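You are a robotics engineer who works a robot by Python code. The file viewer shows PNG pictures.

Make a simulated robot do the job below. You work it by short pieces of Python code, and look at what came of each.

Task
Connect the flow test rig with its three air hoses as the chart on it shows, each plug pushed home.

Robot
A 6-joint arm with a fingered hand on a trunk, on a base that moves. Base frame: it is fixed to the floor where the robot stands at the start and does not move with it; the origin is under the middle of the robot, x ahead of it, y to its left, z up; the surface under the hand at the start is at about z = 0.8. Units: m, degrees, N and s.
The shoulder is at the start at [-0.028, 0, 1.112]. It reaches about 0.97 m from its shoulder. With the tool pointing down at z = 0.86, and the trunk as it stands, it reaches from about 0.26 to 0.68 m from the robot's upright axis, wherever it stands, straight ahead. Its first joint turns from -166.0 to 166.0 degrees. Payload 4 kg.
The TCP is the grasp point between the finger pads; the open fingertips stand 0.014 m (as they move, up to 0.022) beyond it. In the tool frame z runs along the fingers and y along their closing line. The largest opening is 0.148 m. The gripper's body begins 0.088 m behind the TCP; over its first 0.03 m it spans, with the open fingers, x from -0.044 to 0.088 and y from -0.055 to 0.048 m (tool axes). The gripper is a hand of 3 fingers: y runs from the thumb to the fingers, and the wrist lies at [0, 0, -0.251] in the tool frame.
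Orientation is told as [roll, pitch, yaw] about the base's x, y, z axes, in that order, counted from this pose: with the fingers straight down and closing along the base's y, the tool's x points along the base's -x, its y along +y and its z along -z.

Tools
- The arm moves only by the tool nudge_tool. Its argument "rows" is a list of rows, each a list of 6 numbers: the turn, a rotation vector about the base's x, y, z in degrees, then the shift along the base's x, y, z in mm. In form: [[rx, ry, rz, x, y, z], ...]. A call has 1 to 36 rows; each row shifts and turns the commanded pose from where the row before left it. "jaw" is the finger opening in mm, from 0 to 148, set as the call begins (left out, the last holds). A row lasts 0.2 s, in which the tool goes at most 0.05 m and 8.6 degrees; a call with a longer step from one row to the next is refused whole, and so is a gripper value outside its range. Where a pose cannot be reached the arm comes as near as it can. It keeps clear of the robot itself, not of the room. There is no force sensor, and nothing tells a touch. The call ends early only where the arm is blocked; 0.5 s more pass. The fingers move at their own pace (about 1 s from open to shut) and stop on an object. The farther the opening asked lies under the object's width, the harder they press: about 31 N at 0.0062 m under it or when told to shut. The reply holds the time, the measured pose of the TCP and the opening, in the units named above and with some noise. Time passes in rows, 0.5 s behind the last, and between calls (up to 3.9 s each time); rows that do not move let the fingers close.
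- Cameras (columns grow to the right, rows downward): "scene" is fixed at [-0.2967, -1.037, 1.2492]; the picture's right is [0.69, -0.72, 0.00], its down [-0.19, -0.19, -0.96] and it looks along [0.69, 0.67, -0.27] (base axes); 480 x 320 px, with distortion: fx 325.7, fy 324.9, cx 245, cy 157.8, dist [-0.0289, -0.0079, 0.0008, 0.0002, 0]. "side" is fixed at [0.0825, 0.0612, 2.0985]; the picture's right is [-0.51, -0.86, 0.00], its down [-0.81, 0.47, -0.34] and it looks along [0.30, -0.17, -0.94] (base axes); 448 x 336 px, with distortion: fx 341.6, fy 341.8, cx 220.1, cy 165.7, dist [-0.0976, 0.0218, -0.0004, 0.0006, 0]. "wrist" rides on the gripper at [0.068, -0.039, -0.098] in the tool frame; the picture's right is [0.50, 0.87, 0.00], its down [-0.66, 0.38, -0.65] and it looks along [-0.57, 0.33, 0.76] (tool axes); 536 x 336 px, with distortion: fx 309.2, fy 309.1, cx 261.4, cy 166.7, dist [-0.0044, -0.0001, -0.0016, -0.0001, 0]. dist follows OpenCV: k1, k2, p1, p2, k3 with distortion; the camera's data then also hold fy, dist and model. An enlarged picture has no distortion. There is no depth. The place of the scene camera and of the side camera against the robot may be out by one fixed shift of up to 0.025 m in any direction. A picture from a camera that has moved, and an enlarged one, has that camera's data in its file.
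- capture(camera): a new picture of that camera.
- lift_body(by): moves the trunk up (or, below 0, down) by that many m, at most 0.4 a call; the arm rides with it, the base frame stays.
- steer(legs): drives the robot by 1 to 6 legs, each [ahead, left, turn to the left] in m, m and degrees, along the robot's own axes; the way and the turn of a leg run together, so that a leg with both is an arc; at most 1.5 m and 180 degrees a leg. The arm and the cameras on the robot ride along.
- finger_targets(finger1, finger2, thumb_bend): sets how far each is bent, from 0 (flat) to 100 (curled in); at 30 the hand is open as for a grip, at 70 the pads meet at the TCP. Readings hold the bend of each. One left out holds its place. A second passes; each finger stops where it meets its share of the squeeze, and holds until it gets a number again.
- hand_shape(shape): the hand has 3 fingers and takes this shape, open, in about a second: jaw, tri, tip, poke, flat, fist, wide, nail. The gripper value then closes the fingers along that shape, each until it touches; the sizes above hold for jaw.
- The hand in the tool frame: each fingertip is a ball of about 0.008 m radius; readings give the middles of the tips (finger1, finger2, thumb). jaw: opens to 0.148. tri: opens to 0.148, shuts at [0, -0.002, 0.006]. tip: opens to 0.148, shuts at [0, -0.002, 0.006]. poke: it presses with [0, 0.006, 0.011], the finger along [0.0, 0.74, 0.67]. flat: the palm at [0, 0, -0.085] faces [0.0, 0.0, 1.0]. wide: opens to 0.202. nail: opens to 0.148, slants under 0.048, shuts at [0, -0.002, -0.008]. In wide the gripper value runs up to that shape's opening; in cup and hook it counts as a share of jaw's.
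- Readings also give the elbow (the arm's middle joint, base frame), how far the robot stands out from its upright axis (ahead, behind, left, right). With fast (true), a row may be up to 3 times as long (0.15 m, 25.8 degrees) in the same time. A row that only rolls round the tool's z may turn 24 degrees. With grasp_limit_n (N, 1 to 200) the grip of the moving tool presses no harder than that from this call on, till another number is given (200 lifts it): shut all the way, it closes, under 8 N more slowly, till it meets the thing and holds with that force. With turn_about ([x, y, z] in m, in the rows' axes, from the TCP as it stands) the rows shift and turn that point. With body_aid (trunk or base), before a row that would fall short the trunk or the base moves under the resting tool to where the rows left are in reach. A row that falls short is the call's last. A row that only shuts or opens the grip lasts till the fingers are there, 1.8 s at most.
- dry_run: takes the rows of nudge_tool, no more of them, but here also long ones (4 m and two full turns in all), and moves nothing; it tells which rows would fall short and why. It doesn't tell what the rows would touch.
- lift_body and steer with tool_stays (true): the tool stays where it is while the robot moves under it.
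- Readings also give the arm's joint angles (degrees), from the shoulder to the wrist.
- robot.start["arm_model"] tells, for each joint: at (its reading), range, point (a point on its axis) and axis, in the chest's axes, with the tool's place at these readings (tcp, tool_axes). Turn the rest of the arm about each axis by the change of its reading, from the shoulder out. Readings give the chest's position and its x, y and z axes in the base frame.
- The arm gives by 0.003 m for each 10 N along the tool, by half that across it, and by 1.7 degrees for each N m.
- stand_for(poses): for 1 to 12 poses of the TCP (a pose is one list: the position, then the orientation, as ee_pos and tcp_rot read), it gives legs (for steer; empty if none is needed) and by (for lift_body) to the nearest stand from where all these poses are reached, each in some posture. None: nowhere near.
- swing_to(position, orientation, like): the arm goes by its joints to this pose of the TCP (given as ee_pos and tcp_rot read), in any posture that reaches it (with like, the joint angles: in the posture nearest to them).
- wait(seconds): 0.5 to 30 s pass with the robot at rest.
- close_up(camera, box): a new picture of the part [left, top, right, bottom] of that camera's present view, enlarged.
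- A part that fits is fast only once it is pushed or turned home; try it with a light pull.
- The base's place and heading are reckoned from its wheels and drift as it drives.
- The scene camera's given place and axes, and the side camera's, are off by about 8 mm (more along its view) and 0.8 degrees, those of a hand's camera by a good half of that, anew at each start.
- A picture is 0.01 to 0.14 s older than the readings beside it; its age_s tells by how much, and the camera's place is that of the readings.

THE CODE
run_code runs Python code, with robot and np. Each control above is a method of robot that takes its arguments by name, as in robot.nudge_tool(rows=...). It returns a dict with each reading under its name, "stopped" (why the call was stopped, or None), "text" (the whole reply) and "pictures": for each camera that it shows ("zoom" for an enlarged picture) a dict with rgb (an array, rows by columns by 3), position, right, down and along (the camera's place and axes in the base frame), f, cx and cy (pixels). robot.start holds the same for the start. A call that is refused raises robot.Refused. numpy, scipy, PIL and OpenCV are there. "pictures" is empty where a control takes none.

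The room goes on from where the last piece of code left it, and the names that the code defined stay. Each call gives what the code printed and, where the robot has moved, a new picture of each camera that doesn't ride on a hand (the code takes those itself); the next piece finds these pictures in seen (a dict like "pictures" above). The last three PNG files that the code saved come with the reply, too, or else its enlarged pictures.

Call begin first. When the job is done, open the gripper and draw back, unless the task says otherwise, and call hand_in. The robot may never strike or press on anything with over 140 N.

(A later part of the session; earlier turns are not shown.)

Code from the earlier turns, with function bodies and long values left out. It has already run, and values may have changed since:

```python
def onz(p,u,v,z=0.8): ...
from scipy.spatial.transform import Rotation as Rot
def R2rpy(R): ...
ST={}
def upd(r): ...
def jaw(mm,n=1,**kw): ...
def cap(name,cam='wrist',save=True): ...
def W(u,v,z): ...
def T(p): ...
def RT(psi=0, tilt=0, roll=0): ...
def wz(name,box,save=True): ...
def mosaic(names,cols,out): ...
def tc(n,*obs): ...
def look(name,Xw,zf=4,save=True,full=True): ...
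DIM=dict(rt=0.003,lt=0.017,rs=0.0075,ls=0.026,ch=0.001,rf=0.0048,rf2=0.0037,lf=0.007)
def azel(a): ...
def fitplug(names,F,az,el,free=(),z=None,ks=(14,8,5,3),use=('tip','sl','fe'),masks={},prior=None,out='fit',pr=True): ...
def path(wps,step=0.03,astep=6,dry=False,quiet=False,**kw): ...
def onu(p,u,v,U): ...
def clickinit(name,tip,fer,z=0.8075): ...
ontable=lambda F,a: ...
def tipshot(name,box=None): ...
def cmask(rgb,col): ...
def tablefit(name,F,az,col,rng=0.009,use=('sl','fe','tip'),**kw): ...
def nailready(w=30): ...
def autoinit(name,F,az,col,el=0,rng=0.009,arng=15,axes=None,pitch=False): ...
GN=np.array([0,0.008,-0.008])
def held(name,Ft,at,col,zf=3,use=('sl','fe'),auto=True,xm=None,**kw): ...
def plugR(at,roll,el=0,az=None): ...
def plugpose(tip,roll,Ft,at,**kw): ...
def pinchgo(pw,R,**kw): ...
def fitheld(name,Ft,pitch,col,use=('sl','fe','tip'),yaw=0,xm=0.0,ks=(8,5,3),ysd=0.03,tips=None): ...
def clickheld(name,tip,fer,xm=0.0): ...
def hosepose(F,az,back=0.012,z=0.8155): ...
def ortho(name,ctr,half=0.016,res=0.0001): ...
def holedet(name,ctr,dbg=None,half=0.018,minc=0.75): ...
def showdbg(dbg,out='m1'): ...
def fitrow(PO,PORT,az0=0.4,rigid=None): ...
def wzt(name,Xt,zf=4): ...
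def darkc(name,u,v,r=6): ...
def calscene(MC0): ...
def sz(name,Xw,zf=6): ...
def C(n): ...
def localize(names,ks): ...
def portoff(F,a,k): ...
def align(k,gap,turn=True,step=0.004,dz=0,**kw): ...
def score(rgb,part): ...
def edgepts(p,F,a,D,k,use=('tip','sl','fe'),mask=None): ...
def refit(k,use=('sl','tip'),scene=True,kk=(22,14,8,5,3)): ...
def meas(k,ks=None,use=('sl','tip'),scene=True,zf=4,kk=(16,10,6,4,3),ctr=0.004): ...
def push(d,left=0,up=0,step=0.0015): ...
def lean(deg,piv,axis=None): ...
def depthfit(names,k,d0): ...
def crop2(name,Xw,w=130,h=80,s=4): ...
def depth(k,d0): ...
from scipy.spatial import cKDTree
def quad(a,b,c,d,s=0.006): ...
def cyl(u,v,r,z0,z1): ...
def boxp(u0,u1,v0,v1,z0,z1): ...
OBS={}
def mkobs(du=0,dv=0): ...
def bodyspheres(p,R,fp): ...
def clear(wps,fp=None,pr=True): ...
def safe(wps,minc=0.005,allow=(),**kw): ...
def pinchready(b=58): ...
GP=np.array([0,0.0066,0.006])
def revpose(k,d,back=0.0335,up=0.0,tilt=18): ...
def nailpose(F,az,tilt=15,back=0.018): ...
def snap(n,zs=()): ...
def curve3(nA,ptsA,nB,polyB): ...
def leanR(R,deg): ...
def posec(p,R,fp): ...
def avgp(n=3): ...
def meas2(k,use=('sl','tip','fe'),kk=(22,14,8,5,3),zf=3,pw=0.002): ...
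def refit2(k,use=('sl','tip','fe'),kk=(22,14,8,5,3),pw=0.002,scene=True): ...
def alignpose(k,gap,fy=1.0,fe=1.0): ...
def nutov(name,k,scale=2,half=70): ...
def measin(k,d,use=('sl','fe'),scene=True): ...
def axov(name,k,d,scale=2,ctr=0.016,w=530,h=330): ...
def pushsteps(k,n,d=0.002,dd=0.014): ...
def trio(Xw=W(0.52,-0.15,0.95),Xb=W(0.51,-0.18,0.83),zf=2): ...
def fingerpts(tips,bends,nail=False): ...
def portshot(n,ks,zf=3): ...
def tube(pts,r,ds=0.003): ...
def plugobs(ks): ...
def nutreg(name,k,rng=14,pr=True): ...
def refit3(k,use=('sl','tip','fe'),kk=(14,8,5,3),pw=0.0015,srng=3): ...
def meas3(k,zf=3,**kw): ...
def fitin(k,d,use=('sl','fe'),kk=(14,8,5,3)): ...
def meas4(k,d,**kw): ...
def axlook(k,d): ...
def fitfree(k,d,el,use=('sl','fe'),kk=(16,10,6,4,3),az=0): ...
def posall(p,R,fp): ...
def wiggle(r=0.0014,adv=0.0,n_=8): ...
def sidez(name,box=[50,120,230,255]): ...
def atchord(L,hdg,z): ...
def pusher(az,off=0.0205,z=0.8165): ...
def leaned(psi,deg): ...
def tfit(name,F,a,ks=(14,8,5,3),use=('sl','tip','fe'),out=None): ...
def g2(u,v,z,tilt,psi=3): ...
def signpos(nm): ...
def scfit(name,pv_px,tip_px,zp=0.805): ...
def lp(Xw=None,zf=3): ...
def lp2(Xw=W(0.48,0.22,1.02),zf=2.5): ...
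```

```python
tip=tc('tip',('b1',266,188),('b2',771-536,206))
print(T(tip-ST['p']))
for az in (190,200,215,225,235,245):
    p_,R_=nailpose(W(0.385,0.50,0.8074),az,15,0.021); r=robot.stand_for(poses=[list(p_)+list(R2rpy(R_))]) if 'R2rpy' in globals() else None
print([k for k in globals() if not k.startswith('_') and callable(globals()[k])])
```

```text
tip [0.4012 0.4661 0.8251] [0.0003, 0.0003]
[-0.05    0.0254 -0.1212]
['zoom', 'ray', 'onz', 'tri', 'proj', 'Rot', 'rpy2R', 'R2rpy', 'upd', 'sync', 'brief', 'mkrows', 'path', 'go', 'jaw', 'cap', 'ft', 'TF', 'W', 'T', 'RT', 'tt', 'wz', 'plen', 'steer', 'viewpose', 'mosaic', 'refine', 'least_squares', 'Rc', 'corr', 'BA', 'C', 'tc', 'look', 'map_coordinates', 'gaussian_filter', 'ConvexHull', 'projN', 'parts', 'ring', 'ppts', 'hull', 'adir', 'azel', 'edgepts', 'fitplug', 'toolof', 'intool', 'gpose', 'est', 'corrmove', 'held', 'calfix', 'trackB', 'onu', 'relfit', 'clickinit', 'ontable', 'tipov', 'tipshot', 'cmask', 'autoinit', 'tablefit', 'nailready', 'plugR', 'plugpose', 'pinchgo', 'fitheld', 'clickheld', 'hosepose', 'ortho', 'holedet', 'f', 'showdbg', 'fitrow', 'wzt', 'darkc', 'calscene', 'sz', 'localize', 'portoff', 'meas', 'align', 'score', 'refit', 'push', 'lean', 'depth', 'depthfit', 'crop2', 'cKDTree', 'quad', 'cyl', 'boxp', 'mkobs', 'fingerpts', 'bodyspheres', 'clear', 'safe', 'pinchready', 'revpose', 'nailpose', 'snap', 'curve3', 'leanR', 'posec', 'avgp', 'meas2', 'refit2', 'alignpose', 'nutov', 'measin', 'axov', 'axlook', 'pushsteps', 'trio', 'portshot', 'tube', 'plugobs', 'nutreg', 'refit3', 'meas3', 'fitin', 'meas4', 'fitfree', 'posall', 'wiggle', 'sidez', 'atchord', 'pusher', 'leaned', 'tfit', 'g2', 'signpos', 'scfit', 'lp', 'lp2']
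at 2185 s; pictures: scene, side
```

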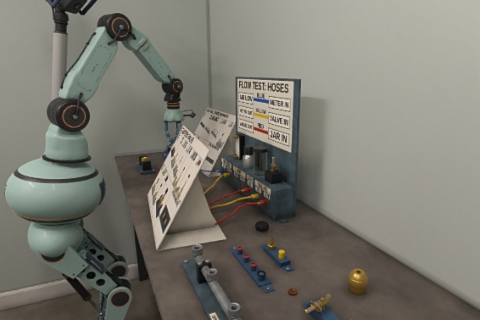

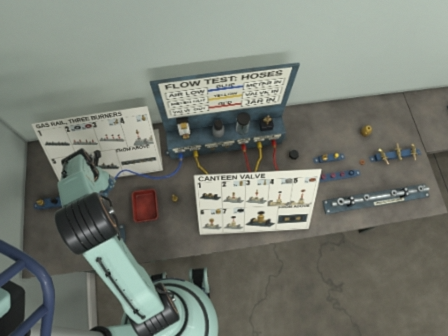

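```python
safe([(W(0.414,0.462,0.928),RT(-128,0)),(W(0.414,0.462,0.919),RT(-128,0)),(W(0.432,0.468,0.911),RT(-128,0)),(W(0.448,0.474,0.895),RT(-130,0))],step=0.006,astep=3)
def lp3(Xw=None):
    upd(robot.wait(seconds=1.0)); Xw=W(0.40,0.49,0.84) if Xw is None else Xw
    sz('a2',Xw,6); sidez('a4',[60,120,220,240]); cap('a1',save=False); look('a3',Xw-[0,0,0.025],3,save=False); mosaic(['a2','a4','a1','a3'],2,'m'); print(ST['r']['fingertips'])
lp3()
```

```text
every row is in reach
t 2189.4 T [0.4492 0.4723 0.8972] J [-25.8, 25.8, 0.0, 110.6, -6.4, 36.4, 161.0]
[[0.0094, 0.0064, 0.0063], [-0.0074, 0.0084, 0.0063], [0.0003, -0.0092, 0.0063]]
at 2190 s; pictures: scene, side, m.png
```

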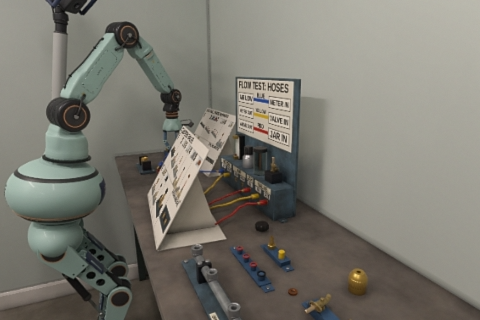

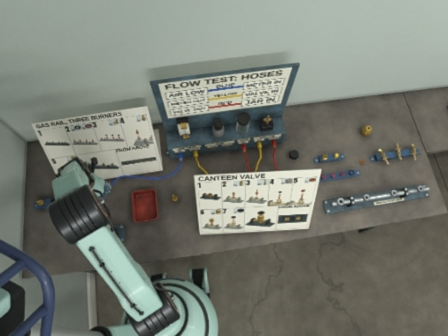

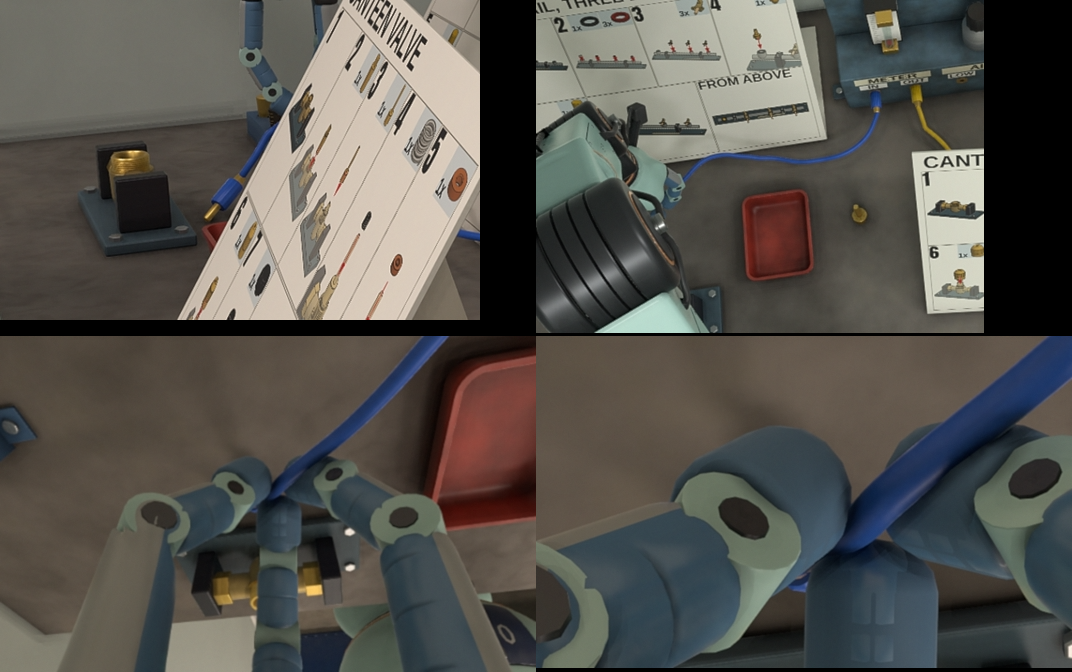

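```python
safe([(W(0.466,0.477,0.872),RT(-132,0)),(W(0.480,0.476,0.845),RT(-135,0)),(W(0.486,0.474,0.822),RT(-137,0))],step=0.006,astep=3)
lp3(W(0.40,0.49,0.83))
```

```text
clearance mm {'gas': (11, 'camera')}
every row is in reach
t 2193.8 T [0.4883 0.4736 0.8233] J [-23.5, 37.7, 0.0, 103.2, -6.9, 31.6, 166.4]
[[0.0094, 0.0064, 0.0063], [-0.0078, 0.0082, 0.0067], [0.0003, -0.0092, 0.0063]]
at 2195 s; pictures: scene, side, m.png
```

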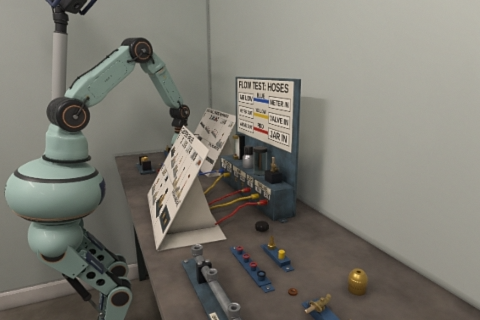

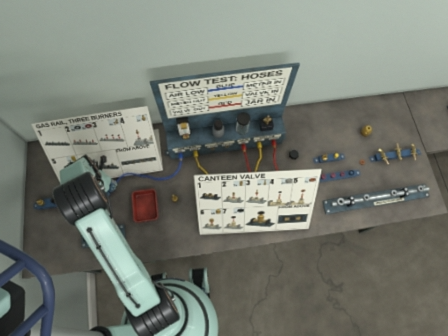

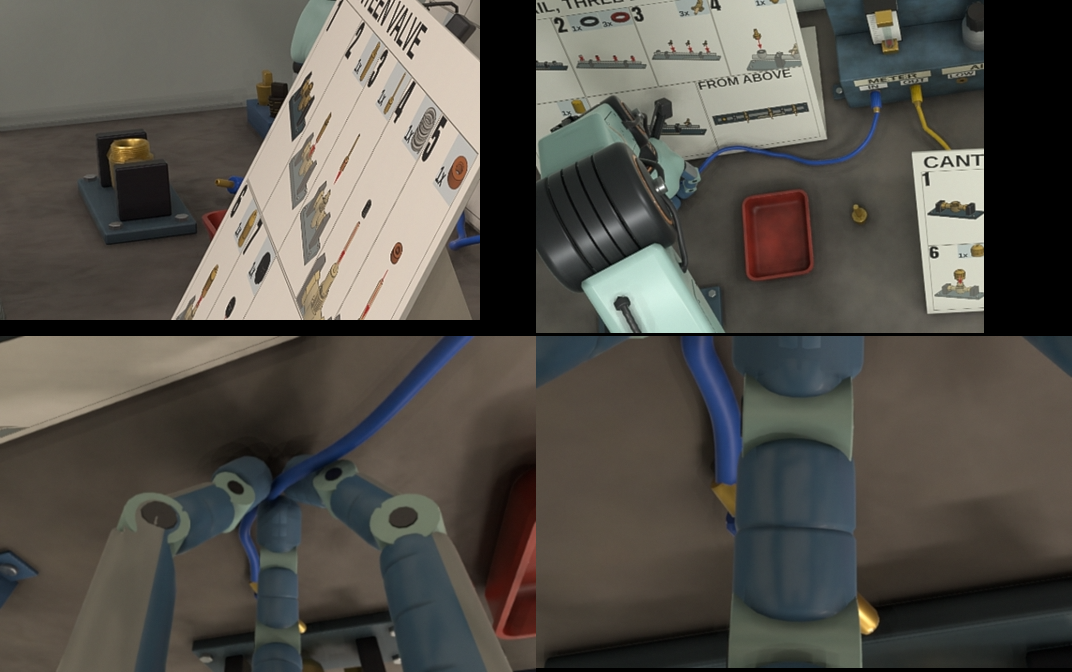

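```python
def pp(nm,pv,tp_,zp=0.806,zt=0.808):
    a=onz(C(nm),*pv,zp); b=onz(C(nm),*tp_,zt); print('pivot',T(a),'tip',T(b),'L',np.linalg.norm(a-b).round(4),'az',np.round(azel((b-a)/np.linalg.norm(b-a))[0],1)); return a,b
pp('a3',(186,151),(336,292))
tc('tip',('a3',336,292),('a2',216,182))
safe([(W(0.483,0.474,0.8145),RT(-137,0))],step=0.003)
ims=[]
for j,(mm,lim) in enumerate([(5,3),(11,3),(20,3)]):
    jaw(mm,4,grasp_limit_n=lim); cap('r%d'%j,save=False); ims.append('r%d'%j); print(ST['r']['fingertips'])
sz('r5',W(0.40,0.49,0.83),6); mosaic(ims+['r5'],2,'m')
```

```text
pivot [0.4119 0.5052 0.806 ] tip [0.3459 0.4868 0.808 ] L 0.0685 az -164.4
tip [0.3734 0.482  0.8205] [0.0013, 0.0013]
clearance mm {'gas': (10, 'camera')}
every row is in reach
t 2195.8 T [0.4853 0.4716 0.8158] J [-23.6, 38.3, 0.0, 103.5, -7.1, 30.6, 166.8]
[[0.0093, 0.0045, 0.0062], [-0.0074, 0.0048, 0.0044], [-0.0001, -0.0123, 0.0055]]
[[0.0124, 0.0068, 0.0057], [-0.0132, 0.0063, 0.0057], [-0.0001, -0.0123, 0.0055]]
[[0.0159, 0.0085, 0.0064], [-0.0175, 0.0102, 0.0063], [-0.0002, -0.0184, 0.0059]]
at 2201 s; pictures: scene, side, m.png
```

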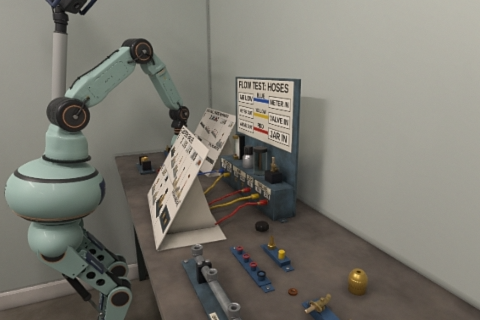

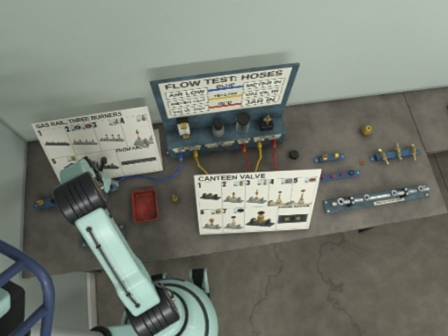

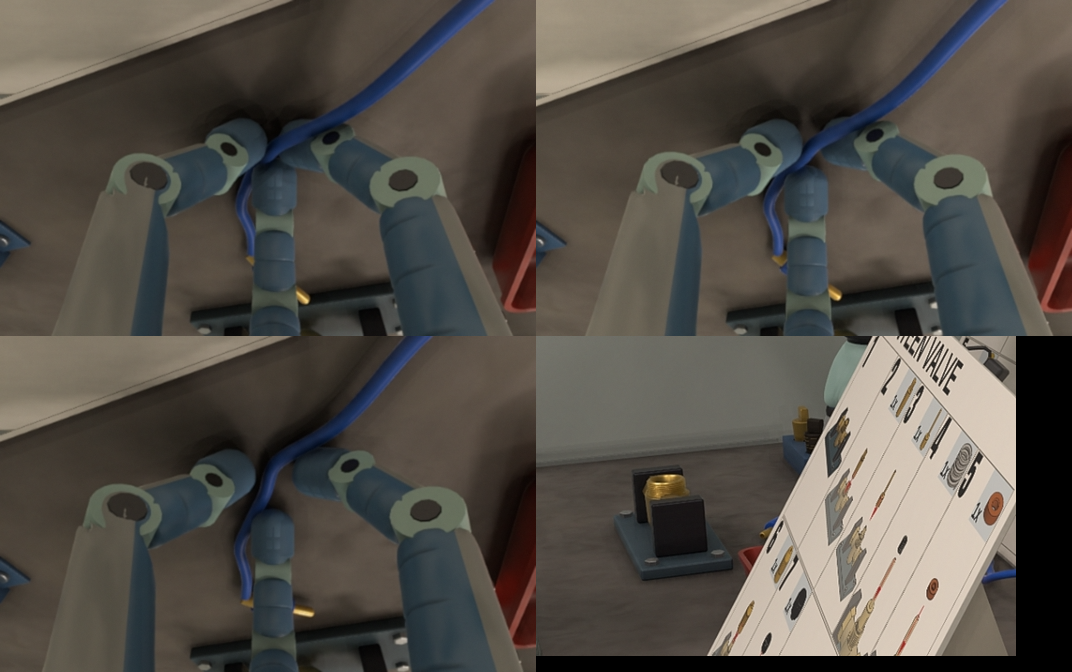

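```python
ims=[]
for j,mm in enumerate([30,44]):
    jaw(mm,4); cap('r%d'%j,save=False); ims.append('r%d'%j); print(ST['r']['fingertips'])
sz('r5',W(0.40,0.49,0.83),6); sidez('a4',[60,120,220,240]); mosaic(ims+['r5','a4'],2,'m')
```

```text
[[0.0199, 0.012, 0.006], [-0.0203, 0.0132, 0.0062], [0.001, -0.023, 0.0057]]
[[0.0255, 0.0148, 0.0059], [-0.0262, 0.0151, 0.0057], [-0.0007, -0.0308, 0.006]]
at 2203 s; pictures: scene, side, m.png
```

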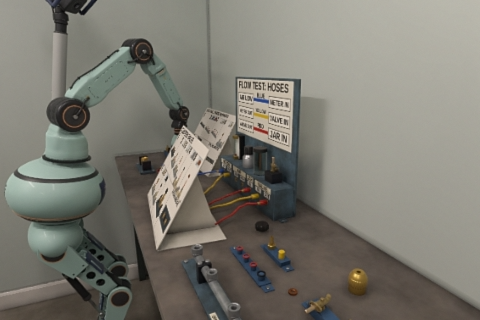

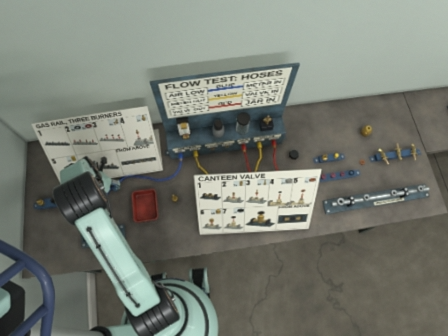

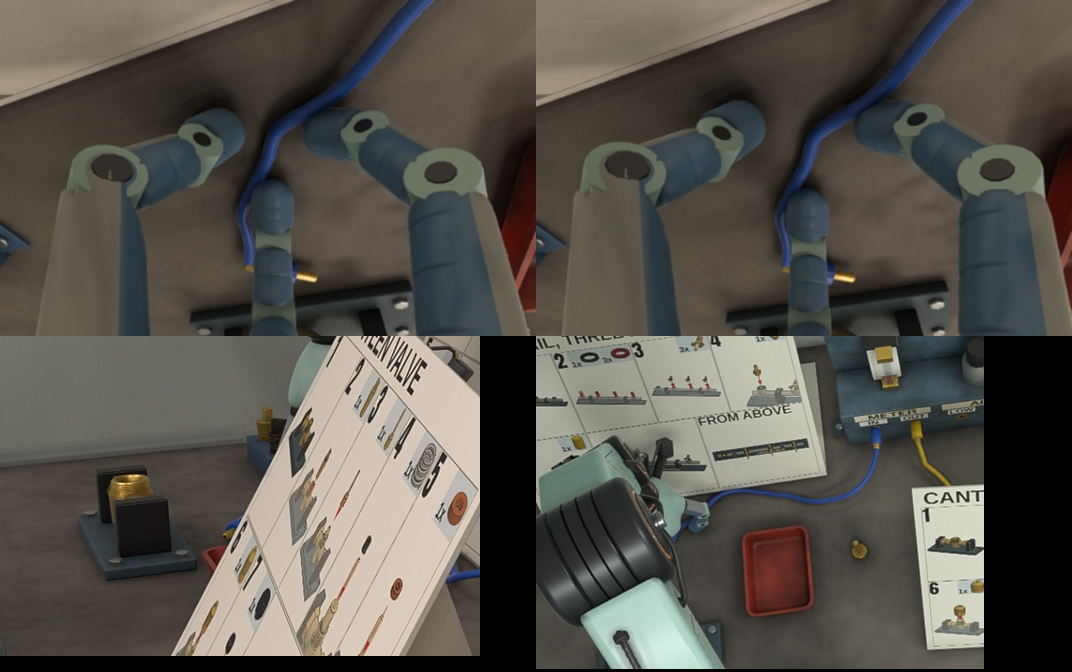

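```python
jaw(50,2,grasp_limit_n=200)
safe([(W(0.480,0.474,0.84),None),(W(0.465,0.48,0.885),None)],step=0.012,allow=('gas',))
safe([(W(0.41,0.50,0.885),RT(-110,0))],step=0.02)
upd(robot.wait(seconds=0.5)); cap('p1',save=False); look('p2',W(0.40,0.49,0.807),3,save=False); sz('p3',W(0.40,0.49,0.83),6); sidez('p4',[60,120,220,240]); mosaic(['p1','p2','p3','p4'],2,'m')
```

```text
clearance mm {'gas': (14, 'camera')}
every row is in reach
t 2205.7 T [0.4666 0.4765 0.8865] J [-25.4, 28.7, 0.0, 107.1, -6.5, 36.7, 167.7]
every row is in reach
t 2207.4 T [0.4115 0.497  0.8858] J [-30.8, 25.0, 0.0, 115.3, -8.0, 32.7, 147.8]
at 2208 s; pictures: scene, side, m.png
```

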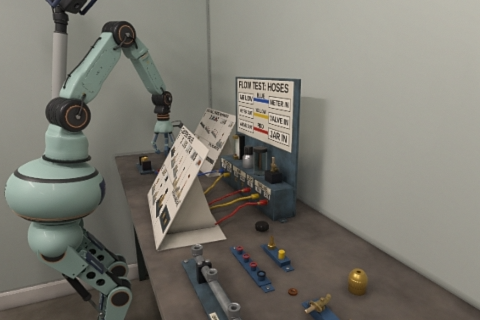

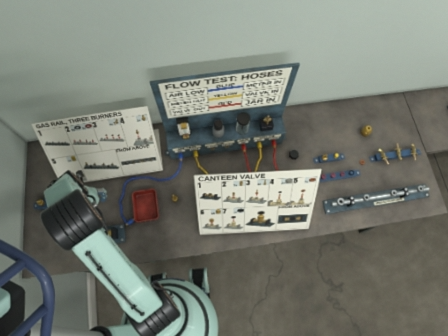

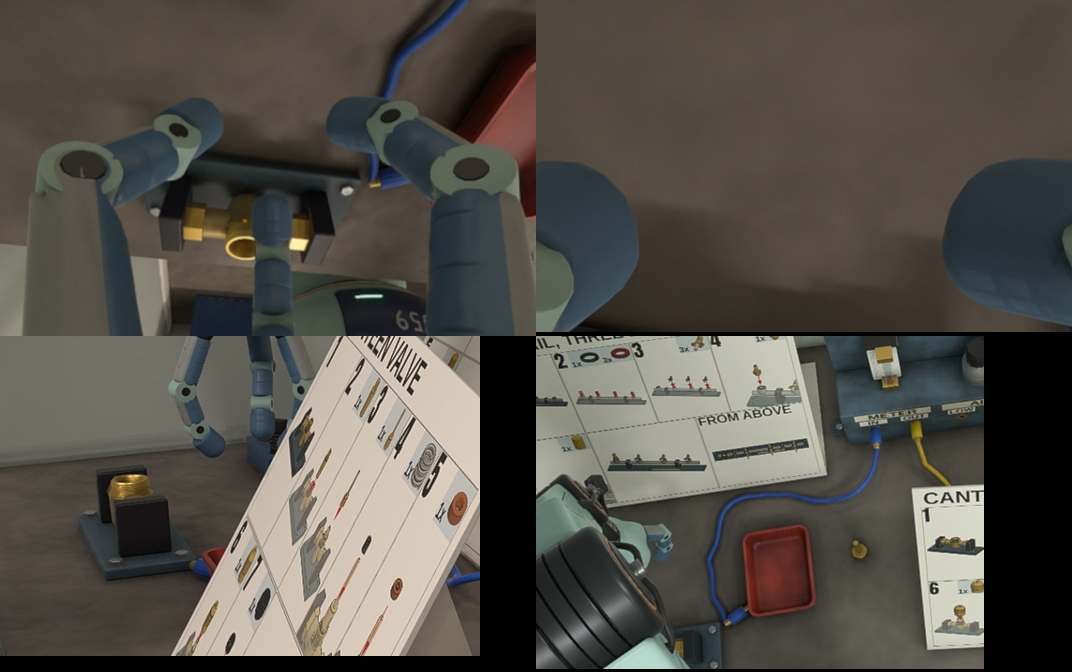

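```python
safe([(W(0.40,0.44,0.91),RT(-110,0))],step=0.02)
upd(robot.wait(seconds=0.5)); cap('p1',save=False); look('p2',W(0.34,0.39,0.807),3,save=False); sidez('p4',[95,185,170,241]); sidez('p5',[40,150,240,300]); mosaic(['p1','p2','p4','p5'],2,'m')
```

```text
every row is in reach
t 2209.0 T [0.401  0.4386 0.9106] J [-24.5, 18.1, 0.0, 122.1, -6.4, 32.2, 140.2]
at 2210 s; pictures: scene, side, m.png
```

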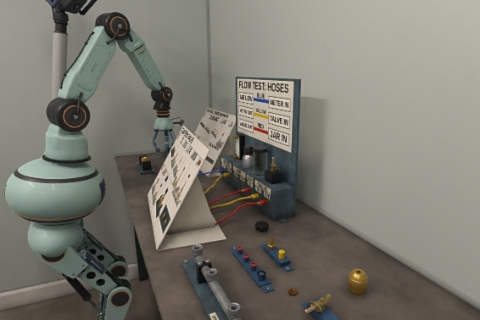

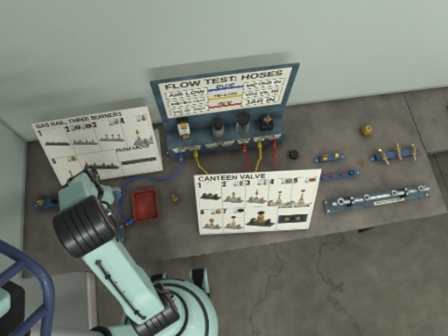

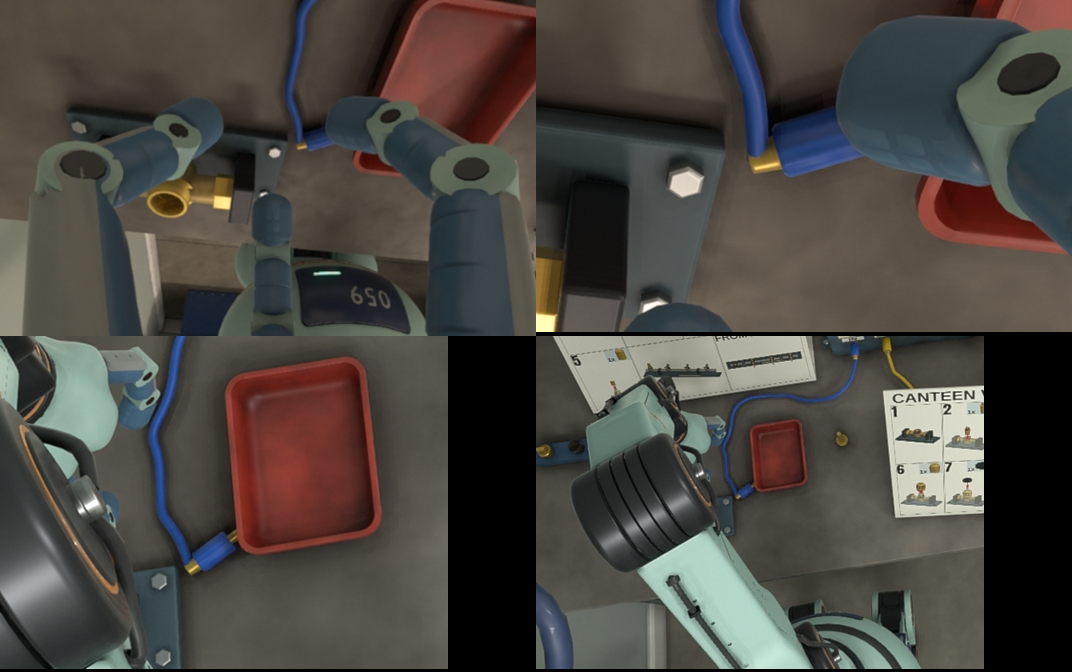

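```python
for lab,uv,z in [('pivot',(189,568-336),0.806),('sleeve front',(229,541-336),0.8074),('h1',(162,515-336),0.8035),('h2',(159,470-336),0.8035),('h3',(155,435-336),0.8035),('h4',(172,390-336),0.8035),('h5',(178,340-336),0.8035),('tray nl',(238,553-336),0.823),('tray fl',(225,375-336),0.823),('tray nr',(383,531-336),0.823),('plate fr',(177,567-336),0.81),('plate r',(184,665-336),0.81)]:
    print(lab,T(onz(C('p4'),*uv,z)))
for uv in [(738-536,586-336),(980-536,548-336)]: print('edge',T(onz(C('p5'),*uv,0.80)))
print('wrist pivot',T(onz(C('p2'),751-536,163,0.806)),'plate corner',T(onz(C('p2'),724-536,150,0.81)))
print(ST['r']['stands out'],ST['r'].get('chest'),ST['r'].keys())
```

```text
pivot [0.3453 0.3967 0.806 ]
sleeve front [0.3589 0.3698 0.8074]
h1 [0.3832 0.413  0.8035]
h2 [0.4137 0.4136 0.8035]
h3 [0.4379 0.4152 0.8035]
h4 [0.4674 0.4026 0.8035]
h5 [0.5019 0.3969 0.8035]
tray nl [0.3468 0.3613 0.823 ]
tray fl [0.4667 0.3629 0.823 ]
tray nr [0.3478 0.2682 0.823 ]
plate fr [0.3461 0.4034 0.81  ]
plate r [0.2828 0.402  0.81  ]
edge [0.1932 0.4035 0.8   ]
edge [ 0.1967 -0.0155  0.8   ]
wrist pivot [0.3377 0.4041 0.806 ] plate corner [0.3436 0.4133 0.81  ]
[0.457, 0.286, 0.359, 0.26] None dict_keys(['stopped', 'text', 'time', 'ee_pos', 'tcp_rot', 'gripper_width', 'shape', 'bend', 'fingertips', 'joint angles', 'elbow', 'trunk travel left (down, up)', 'robot x, y, heading', 'stands out', 'chest position', 'chest axes', 'pictures'])
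at 2210 s; pictures: none, as the robot has not moved
```

```python
for k in ('valve','tray'):
    D_=np.array([T(q) for q in OBS[k].data]); print(k,D_.min(0),D_.max(0)); 
    hi=D_[D_[:,2]>0.84]
    if len(hi): print('  high',hi.min(0),hi.max(0))
print(GN,GP,DIM)
safe([(W(0.37,0.41,0.92),RT(-63,8))],step=0.02)
nailready(31)
cap('p1',save=False); look('p2',W(0.347,0.385,0.807),3,save=False); mosaic(['p1','p2'],2,'m')
```

```text
valve [0.275 0.41  0.8  ] [0.346 0.58  0.86 ]
  high [0.285  0.43   0.8402] [0.335 0.566 0.86 ]
tray [0.341 0.276 0.8  ] [0.468 0.369 0.825]
[ 0.     0.008 -0.008] [0.     0.0066 0.006 ] {'rt': 0.003, 'lt': 0.016, 'rs': 0.0074, 'ls': 0.025, 'ch': 0.001, 'rf': 0.0046, 'rf2': 0.0036, 'lf': 0.007}
every row is in reach
t 2211.6 T [0.3715 0.4079 0.921 ] J [-27.4, 13.0, 0.0, 129.6, -22.5, 31.9, 109.8]
[67.0, 67.0, 100.0] [[0.0205, 0.011, -0.0094], [-0.0194, 0.0112, -0.0077], [-0.0003, 0.0274, -0.0394]]
at 2218 s; pictures: scene, side, m.png
```

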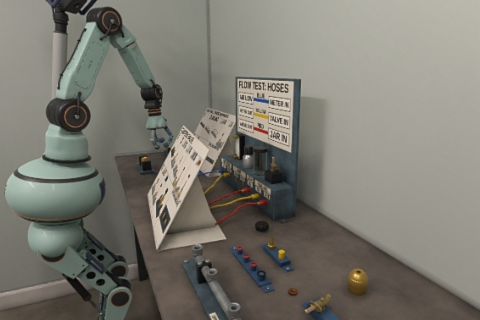

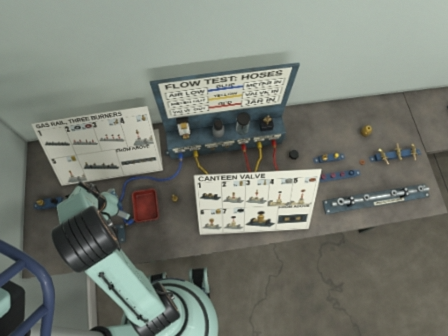

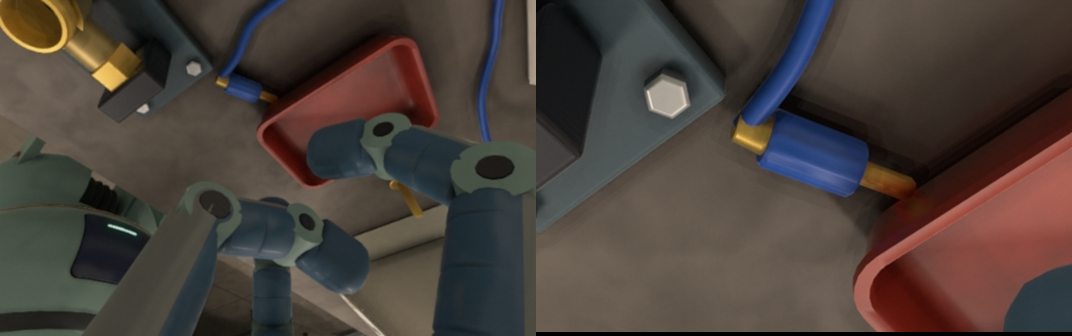

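```python
F0,az0=clickinit('p2',(914-536,189),(737-536,133)); print(T(F0),az0)
safe([(W(0.365,0.42,0.885),RT(-85,10))],step=0.02); upd(robot.wait(seconds=0.5))
cap('p3',save=False); look('p4',W(0.347,0.390,0.807),3,save=False)
Fb,ab,_=fitplug(['p2','p4'],F0,az0,0,prior=lambda F,a:ontable(F,a)+[a[2]/0.1],ks=(12,8,5,3),out=None)
mosaic(['p3','o_p4','o_p2'],2,'m'); print('pivot',T(Fb-ab*0.032),'tip',T(Fb+ab*0.016))
```

```text
[0.357  0.3753 0.8075] -56.24260626502323
every row is in reach
t 2219.6 T [0.3682 0.4175 0.8859] J [-29.8, 19.9, 0.0, 127.0, -25.6, 32.7, 137.3]
F [0.357  0.3757 0.8073] az,el [-59.32  -0.  ] med 0.3 {}
pivot [0.3407 0.4032 0.8073] tip [0.3652 0.362  0.8073]
at 2220 s; pictures: scene, side, m.png
```

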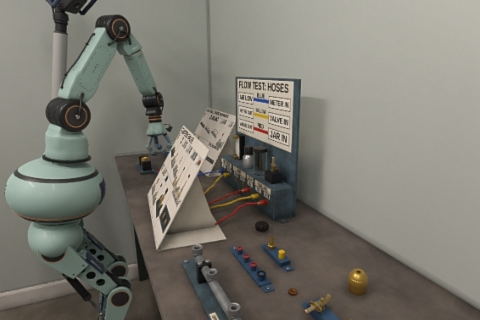

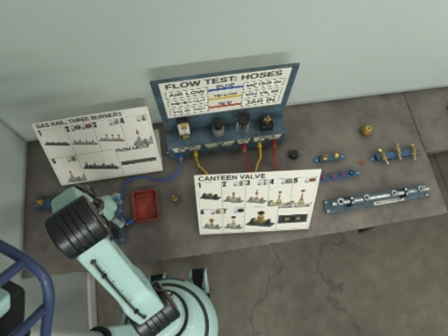

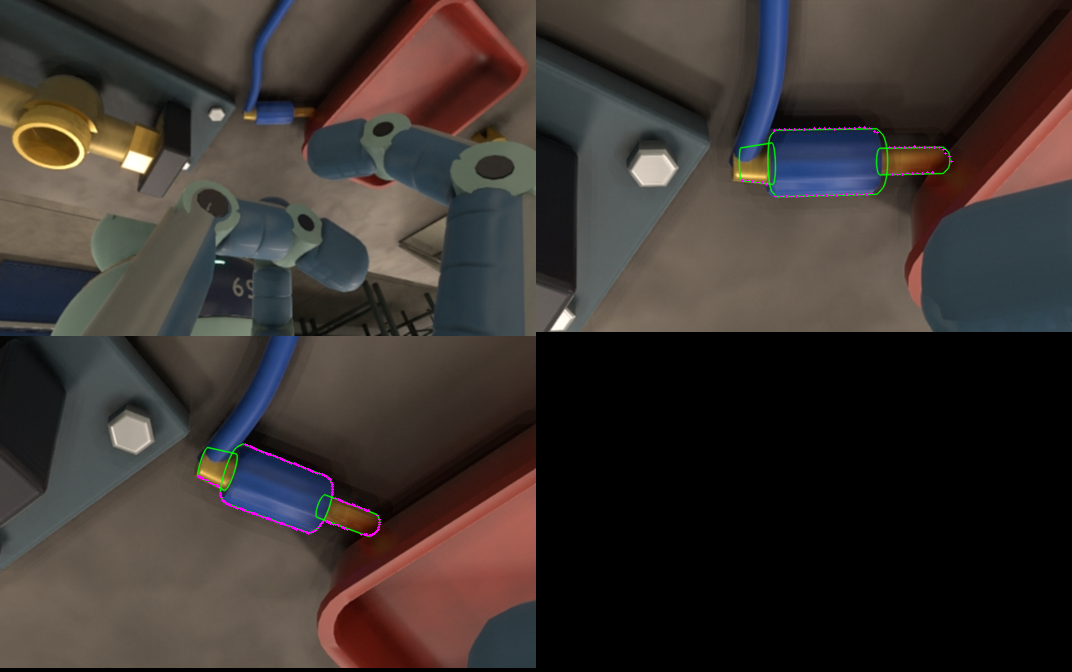

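```python
hs=curve3('p4',[(750-536,140),(762-536,105),(771-536,65),(774-536,10)],'p2',[(212,455-336),(235,428-336),(258,400-336),(275,365-336),(285,336-336)])
lf=np.cross([0,0,1.],ab); pv=Fb-ab*0.032
print([(round((q-pv)@ab*1000,1),round((q-pv)@lf*1000,1),round(q[2],4)) for q in hs])
print('block',[T(tc('',('p3',a,b),('p1',c,d))) for a,b,c,d in [(139,191,98,106),(164,196,118,122)]])
hp_=np.array([pv]+list(hs)+[W(0.376,0.421,0.8035)])
OBS['bh']=cKDTree(np.vstack([np.linspace(a,b,12) for a,b in zip(hp_[:-2],hp_[1:-1])]))
for tilt in (6,11.5,15):
  for back in (0.012,0.014,0.017):
    p_,R_=nailpose(Fb,azel(ab)[0],tilt,back); sv=(ST['cp'],ST['cR']); ST['cp'],ST['cR']=p_+[0,0,0.04],R_
    print(tilt,back,T(p_),end=' '); clear([(p_,R_)]); ST['cp'],ST['cR']=sv
path([(p_,R_)],dry=True)
```

```text
(214, 140) [0.3783 0.435  0.8696] 0.0
(226, 105) [0.3743 0.427  0.8488] 0.0
(235, 65) [0.3742 0.4224 0.8321] 0.1
(238, 10) [0.3734 0.4163 0.804 ] 5.9
[(np.float64(-8.1), np.float64(48.6), np.float64(0.8696)), (np.float64(-3.3), np.float64(41.0), np.float64(0.8488)), (np.float64(0.7), np.float64(38.6), np.float64(0.8321)), (np.float64(5.4), np.float64(34.8), np.float64(0.804))]
 [0.2909 0.4501 0.8536] [0.0, 0.0]
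 [0.2868 0.4343 0.8485] [0.0002, 0.0002]
block [array([0.2909, 0.4501, 0.8536]), array([0.2868, 0.4343, 0.8485])]
6 0.012 [0.3473 0.3922 0.8021] clearance mm {'valve': (-5, 'finger'), 'tray': (-4, 'finger'), 'bh': (6, 'finger')}
6 0.014 [0.3462 0.3939 0.8021] clearance mm {'valve': (-6, 'finger'), 'tray': (-2, 'finger'), 'bh': (6, 'finger')}
6 0.017 [0.3447 0.3965 0.8021] clearance mm {'valve': (-8, 'finger'), 'tray': (1, 'finger'), 'bh': (5, 'finger')}
11.5 0.012 [0.3477 0.3914 0.8011] clearance mm {'valve': (-8, 'finger'), 'tray': (-4, 'finger'), 'bh': (4, 'finger')}
11.5 0.014 [0.3467 0.3931 0.8011] clearance mm {'valve': (-10, 'finger'), 'tray': (-2, 'finger'), 'bh': (4, 'finger')}
11.5 0.017 [0.3452 0.3957 0.8011] clearance mm {'valve': (-11, 'finger'), 'tray': (1, 'finger'), 'bh': (4, 'finger')}
15 0.012 [0.348  0.3909 0.8006] clearance mm {'valve': (-10, 'finger'), 'tray': (-4, 'finger'), 'bh': (3, 'finger')}
15 0.014 [0.347  0.3926 0.8006] clearance mm {'valve': (-11, 'finger'), 'tray': (-2, 'finger'), 'bh': (3, 'finger')}
15 0.017 [0.3455 0.3952 0.8006] clearance mm {'valve': (-9, 'finger'), 'tray': (1, 'finger'), 'bh': (4, 'finger')}
every row is in reach
at 2220 s; pictures: scene, side
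```

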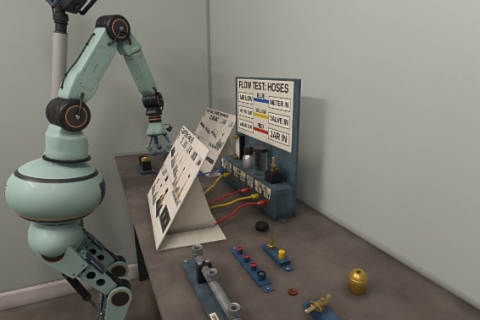

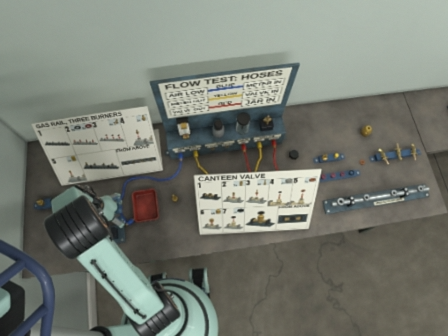

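```python
look('q1',W(0.315,0.435,0.83),3,save=False); look('q2',W(0.345,0.36,0.82),3,save=False)
safe([(W(0.35,0.40,0.90),RT(-110,5))],step=0.02); upd(robot.wait(seconds=0.5))
look('q3',W(0.315,0.435,0.83),3,save=False); look('q4',W(0.345,0.36,0.82),3,save=False); mosaic(['q1','q2','q3','q4'],2,'m')
print(np.round(fingerpts(ST['r']['fingertips'],ST['r']['bend'],True),4))
```

```text
every row is in reach
t 2221.5 T [0.3519 0.3992 0.9019] J [-24.4, 14.8, 0.0, 131.1, -14.0, 30.5, 147.0]
[[ 0.0227  0.0131 -0.0094  0.0105]
 [ 0.0377  0.0218 -0.0148  0.0135]
 [ 0.0484  0.028  -0.0279  0.012 ]
 [ 0.0592  0.0342 -0.0409  0.0145]
 [ 0.0527  0.0304 -0.057   0.0125]
 [ 0.0463  0.0267 -0.073   0.0125]
 [ 0.0398  0.023  -0.089   0.013 ]
 [-0.022   0.0127 -0.0077  0.0105]
 [-0.037   0.0213 -0.0131  0.0135]
 [-0.0473  0.0273 -0.0266  0.012 ]
 [-0.0576  0.0333 -0.0401  0.0145]
 [-0.0517  0.0298 -0.0564  0.0125]
 [-0.0458  0.0264 -0.0727  0.0125]
 [-0.0398  0.023  -0.089   0.013 ]
 [ 0.      0.0244 -0.0394  0.0105]
 [ 0.      0.0102 -0.0274  0.0135]
 [-0.     -0.0064 -0.0343  0.012 ]
 [-0.     -0.023  -0.0412  0.0145]
 [-0.     -0.0307 -0.0572  0.0125]
 [-0.     -0.0383 -0.0731  0.0125]
 [-0.     -0.046  -0.089   0.013 ]]
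at 2222 s; pictures: scene, side, m.png
```

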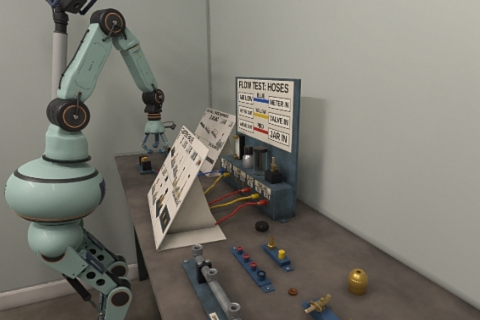

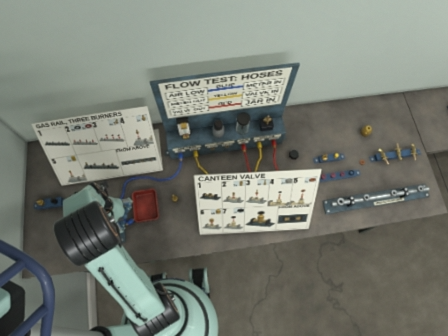

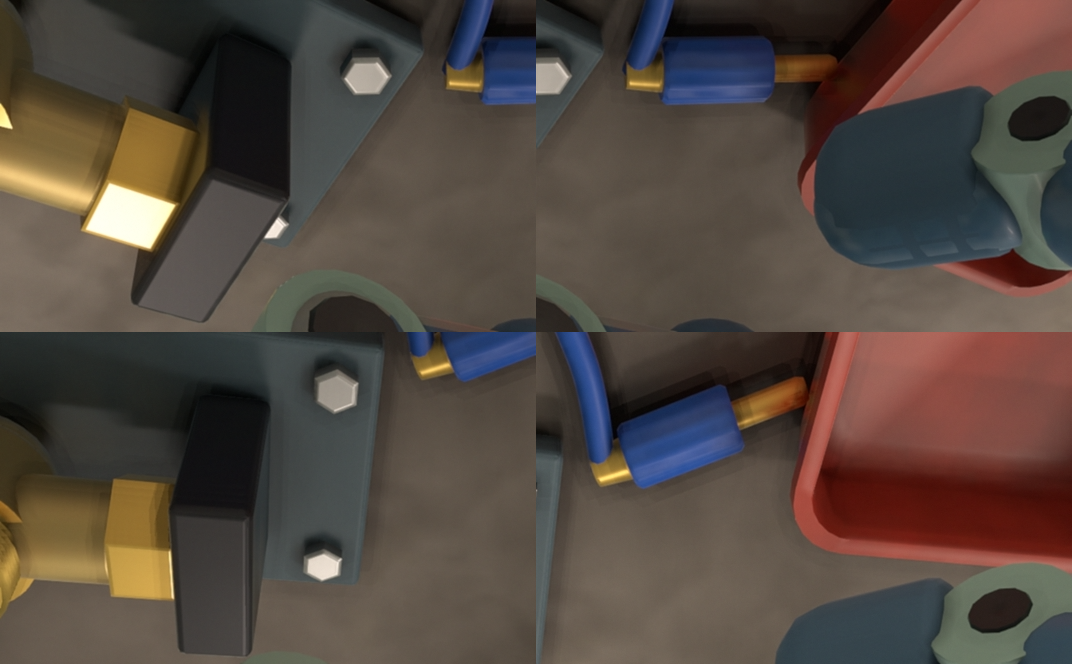

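```python
c1=tc('block top +u right',('q1',289,200),('q3',250,513-332))
c2=tc('block top +u left',('q1',212,168),('q3',172,510-332))
c3=tc('block top -u right',('q1',207,322),('q3',250,655-332))
c4=tc('block foot +u right',('q1',290,62),('q3',269,403-332))
c5=tc('plate corner',('q1',421,48),('q3',383,347-332))
for uv in [(830-536,335-332),(795-536,490-332),(797-536,520-332),(812-536,543-332),(835-536,553-332),(1060-536,570-332)]:
    print('rim',T(onz(C('q4'),*uv,0.823)))
Fb,ab,_=fitplug(['p2','p4','q4'],Fb,azel(ab)[0],0,prior=lambda F,a:ontable(F,a)+[a[2]/0.1],ks=(8,5,3),out=None)
hs=[onz(C('q4'),a-536,b-332,0.806) for a,b in [(600,450),(595,400),(585,360),(575,335)]]
lf=np.cross([0,0,1.],ab); pv=Fb-ab*0.032
print([(round((q-pv)@ab*1000,1),round((q-pv)@lf*1000,1)) for q in hs])
hs=[onz(C('p2'),a,b,0.806) for a,b in [(212,455-336),(235,428-336),(258,400-336),(275,365-336),(285,336-336)]]
print([(round((q-pv)@ab*1000,1),round((q-pv)@lf*1000,1)) for q in hs])
```

```text
block top +u right [0.3284 0.4368 0.854 ] [0.0001, 0.0001]
block top +u left [0.3276 0.4511 0.8532] [0.0008, 0.0008]
block top -u right [0.2903 0.4361 0.8538] [0.0005, 0.0005]
block foot +u right [0.3273 0.4367 0.8108] [0.0003, 0.0003]
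plate corner [0.3418 0.4126 0.8064] [0.0001, 0.0001]
rim [0.3807 0.3663 0.823 ]
rim [0.3483 0.3636 0.823 ]
rim [0.3414 0.3611 0.823 ]
rim [0.3362 0.356  0.823 ]
rim [0.3343 0.35   0.823 ]
rim [0.3366 0.2951 0.823 ]
F [0.3565 0.3762 0.8073] az,el [-59.69   0.  ] med 0.65 {}
[(np.float64(1.2), np.float64(2.9)), (np.float64(4.5), np.float64(13.9)), (np.float64(5.9), np.float64(22.6)), (np.float64(6.0), np.float64(28.1))]
[(np.float64(2.4), np.float64(1.9)), (np.float64(4.8), np.float64(10.5)), (np.float64(7.1), np.float64(19.1)), (np.float64(7.3), np.float64(28.3)), (np.float64(6.7), np.float64(35.2))]
at 2222 s; pictures: none, as the robot has not moved
```

```python
def boxpts(u0,u1,v0,v1,z0,z1,s=0.002):
    U,V,Z=[np.linspace(a,b,max(2,int((b-a)/s)+1)) for a,b in((u0,u1),(v0,v1),(z0,z1))]
    pts=[(u,v,z1) for u in U for v in V]+[(u,v,z) for u in U for v in(v0,v1) for z in Z]+[(u,v,z) for u in(u0,u1) for v in V for z in Z]
    return np.array([W(*q) for q in pts])
OBS['valve']=cKDTree(np.vstack([boxpts(0.275,0.343,0.412,0.58,0.80,0.808),boxpts(0.325,0.338,0.417,0.429,0.80,0.812),boxpts(0.289,0.329,0.436,0.452,0.80,0.855),boxpts(0.293,0.325,0.452,0.566,0.80,0.862,0.004)]))
rim=[(0.467,0.369),(0.3807,0.3665),(0.3483,0.364),(0.3414,0.3615),(0.3362,0.356),(0.3343,0.35),(0.3366,0.295),(0.338,0.275),(0.468,0.276),(0.467,0.369)]
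rp=np.vstack([np.linspace(a,b,max(3,int(np.linalg.norm(np.subtract(a,b))/0.002))) for a,b in zip(rim[:-1],rim[1:])])
OBS['tray']=cKDTree(np.array([W(a,b,z) for a,b in rp for z in(0.805,0.812,0.818,0.823)]))
hp_=np.array([pv]+[pv+ab*a/1000+lf*l/1000 for a,l in[(4.7,11),(6.5,20),(7,28),(6.5,35),(0,55)]])-[0,0,0.002]
OBS['bh']=cKDTree(np.vstack([np.linspace(a,b,12) for a,b in zip(hp_[:-1],hp_[1:])]))
def clr(p_,R_,keys=('valve','tray','bh')):
    r=ST['r']; fp=fingerpts(r['fingertips'],r['bend'],True); Cw,rr,lab=bodyspheres(p_,R_,fp); o={}
    for k in keys:
        d=OBS[k].query(Cw)[0]-rr; j=np.argmin(d); o[k]=(round(d[j]*1000,1),int(j))
    return o
for daz in (0,-8,8):
 for tilt in (0,6,11.5):
  for back in (0.013,0.016):
    p_,R_=nailpose(Fb,azel(ab)[0],tilt,back); g=p_+R_@GN; R2=RT(azel(ab)[0]+daz,tilt); p2=g-R2@GN
    print(daz,tilt,back,clr(p2,R2))
```

```text
0 0 0.013 {'valve': (np.float64(3.7), 18), 'tray': (np.float64(-2.1), 8), 'bh': (np.float64(8.4), 0)}
0 0 0.016 {'valve': (np.float64(1.2), 18), 'tray': (np.float64(0.1), 8), 'bh': (np.float64(5.7), 0)}
0 6 0.013 {'valve': (np.float64(-1.5), 18), 'tray': (np.float64(-1.7), 8), 'bh': (np.float64(8.3), 0)}
0 6 0.016 {'valve': (np.float64(-4.1), 18), 'tray': (np.float64(0.5), 8), 'bh': (np.float64(5.6), 0)}
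0 11.5 0.013 {'valve': (np.float64(-5.0), 18), 'tray': (np.float64(-1.2), 8), 'bh': (np.float64(8.2), 0)}
0 11.5 0.016 {'valve': (np.float64(-7.6), 18), 'tray': (np.float64(1.0), 8), 'bh': (np.float64(5.5), 0)}
-8 0 0.013 {'valve': (np.float64(2.7), 18), 'tray': (np.float64(2.8), 8), 'bh': (np.float64(11.3), 0)}
-8 0 0.016 {'valve': (np.float64(-0.0), 18), 'tray': (np.float64(5.1), 8), 'bh': (np.float64(8.6), 0)}
-8 6 0.013 {'valve': (np.float64(-3.1), 18), 'tray': (np.float64(3.1), 8), 'bh': (np.float64(11.3), 0)}
-8 6 0.016 {'valve': (np.float64(-6.1), 18), 'tray': (np.float64(5.5), 8), 'bh': (np.float64(8.5), 0)}
-8 11.5 0.013 {'valve': (np.float64(-7.2), 18), 'tray': (np.float64(3.6), 8), 'bh': (np.float64(11.1), 0)}
-8 11.5 0.016 {'valve': (np.float64(-10.2), 18), 'tray': (np.float64(6.0), 8), 'bh': (np.float64(8.3), 0)}
8 0 0.013 {'valve': (np.float64(6.5), 18), 'tray': (np.float64(-7.2), 8), 'bh': (np.float64(5.5), 0)}
8 0 0.016 {'valve': (np.float64(4.1), 18), 'tray': (np.float64(-5.0), 8), 'bh': (np.float64(2.9), 0)}
8 6 0.013 {'valve': (np.float64(1.9), 18), 'tray': (np.float64(-6.9), 8), 'bh': (np.float64(5.4), 0)}
8 6 0.016 {'valve': (np.float64(-0.7), 18), 'tray': (np.float64(-4.6), 8), 'bh': (np.float64(2.8), 0)}
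8 11.5 0.013 {'valve': (np.float64(-2.0), 19), 'tray': (np.float64(-6.4), 8), 'bh': (np.float64(5.3), 0)}
8 11.5 0.016 {'valve': (np.float64(-3.9), 18), 'tray': (np.float64(-4.1), 8), 'bh': (np.float64(2.8), 0)}
at 2222 s; pictures: none, as the robot has not moved
```

```python
def npose(F,az,tilt,back,daz):
    p_,R_=nailpose(F,az,tilt,back); g=p_+R_@GN; R2=RT(az+daz,tilt); return g-R2@GN,R2
p_,R_=npose(Fb,azel(ab)[0],0,0.0145,-4); print(T(p_),clr(p_,R_))
safe([(p_+[0,0,0.06],R_),(p_+[0,0,0.022],R_)],minc=0.0,step=0.012)
e=avgp(3)-ST['cp']; print('e',T(e), Rot.from_matrix(ST['R']@ST['cR'].T).as_rotvec(degrees=True))
cap('p1',save=False); look('p2',Fb-ab*0.01,3,save=False)
F2,a2,_=fitplug(['p2'],Fb,azel(ab)[0],0,prior=lambda F,a:ontable(F,a)+[a[2]/0.01],ks=(8,5,3),out=None)
sidez('p4',[95,185,170,241]); mosaic(['p1','o_p2','p4'],2,'m')
```

```text
[0.3456 0.3959 0.8032] {'valve': (np.float64(1.6), 18), 'tray': (np.float64(1.5), 8), 'bh': (np.float64(8.5), 0)}
clearance mm {'valve': (9, 'finger'), 'tray': (9, 'finger'), 'bh': (24, 'finger')}
every row is in reach
t 2224.7 T [0.3483 0.3959 0.8267] J [-20.9, 24.9, 0.0, 134.5, -12.8, 13.1, 97.0]
e [0.0026 0.     0.0019] [ 0.1146 -0.192  -0.1142]
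F [0.3563 0.3751 0.8073] az,el [-59.34  -0.11] med 0.2 {}
at 2226 s; pictures: scene, side, m.png
```

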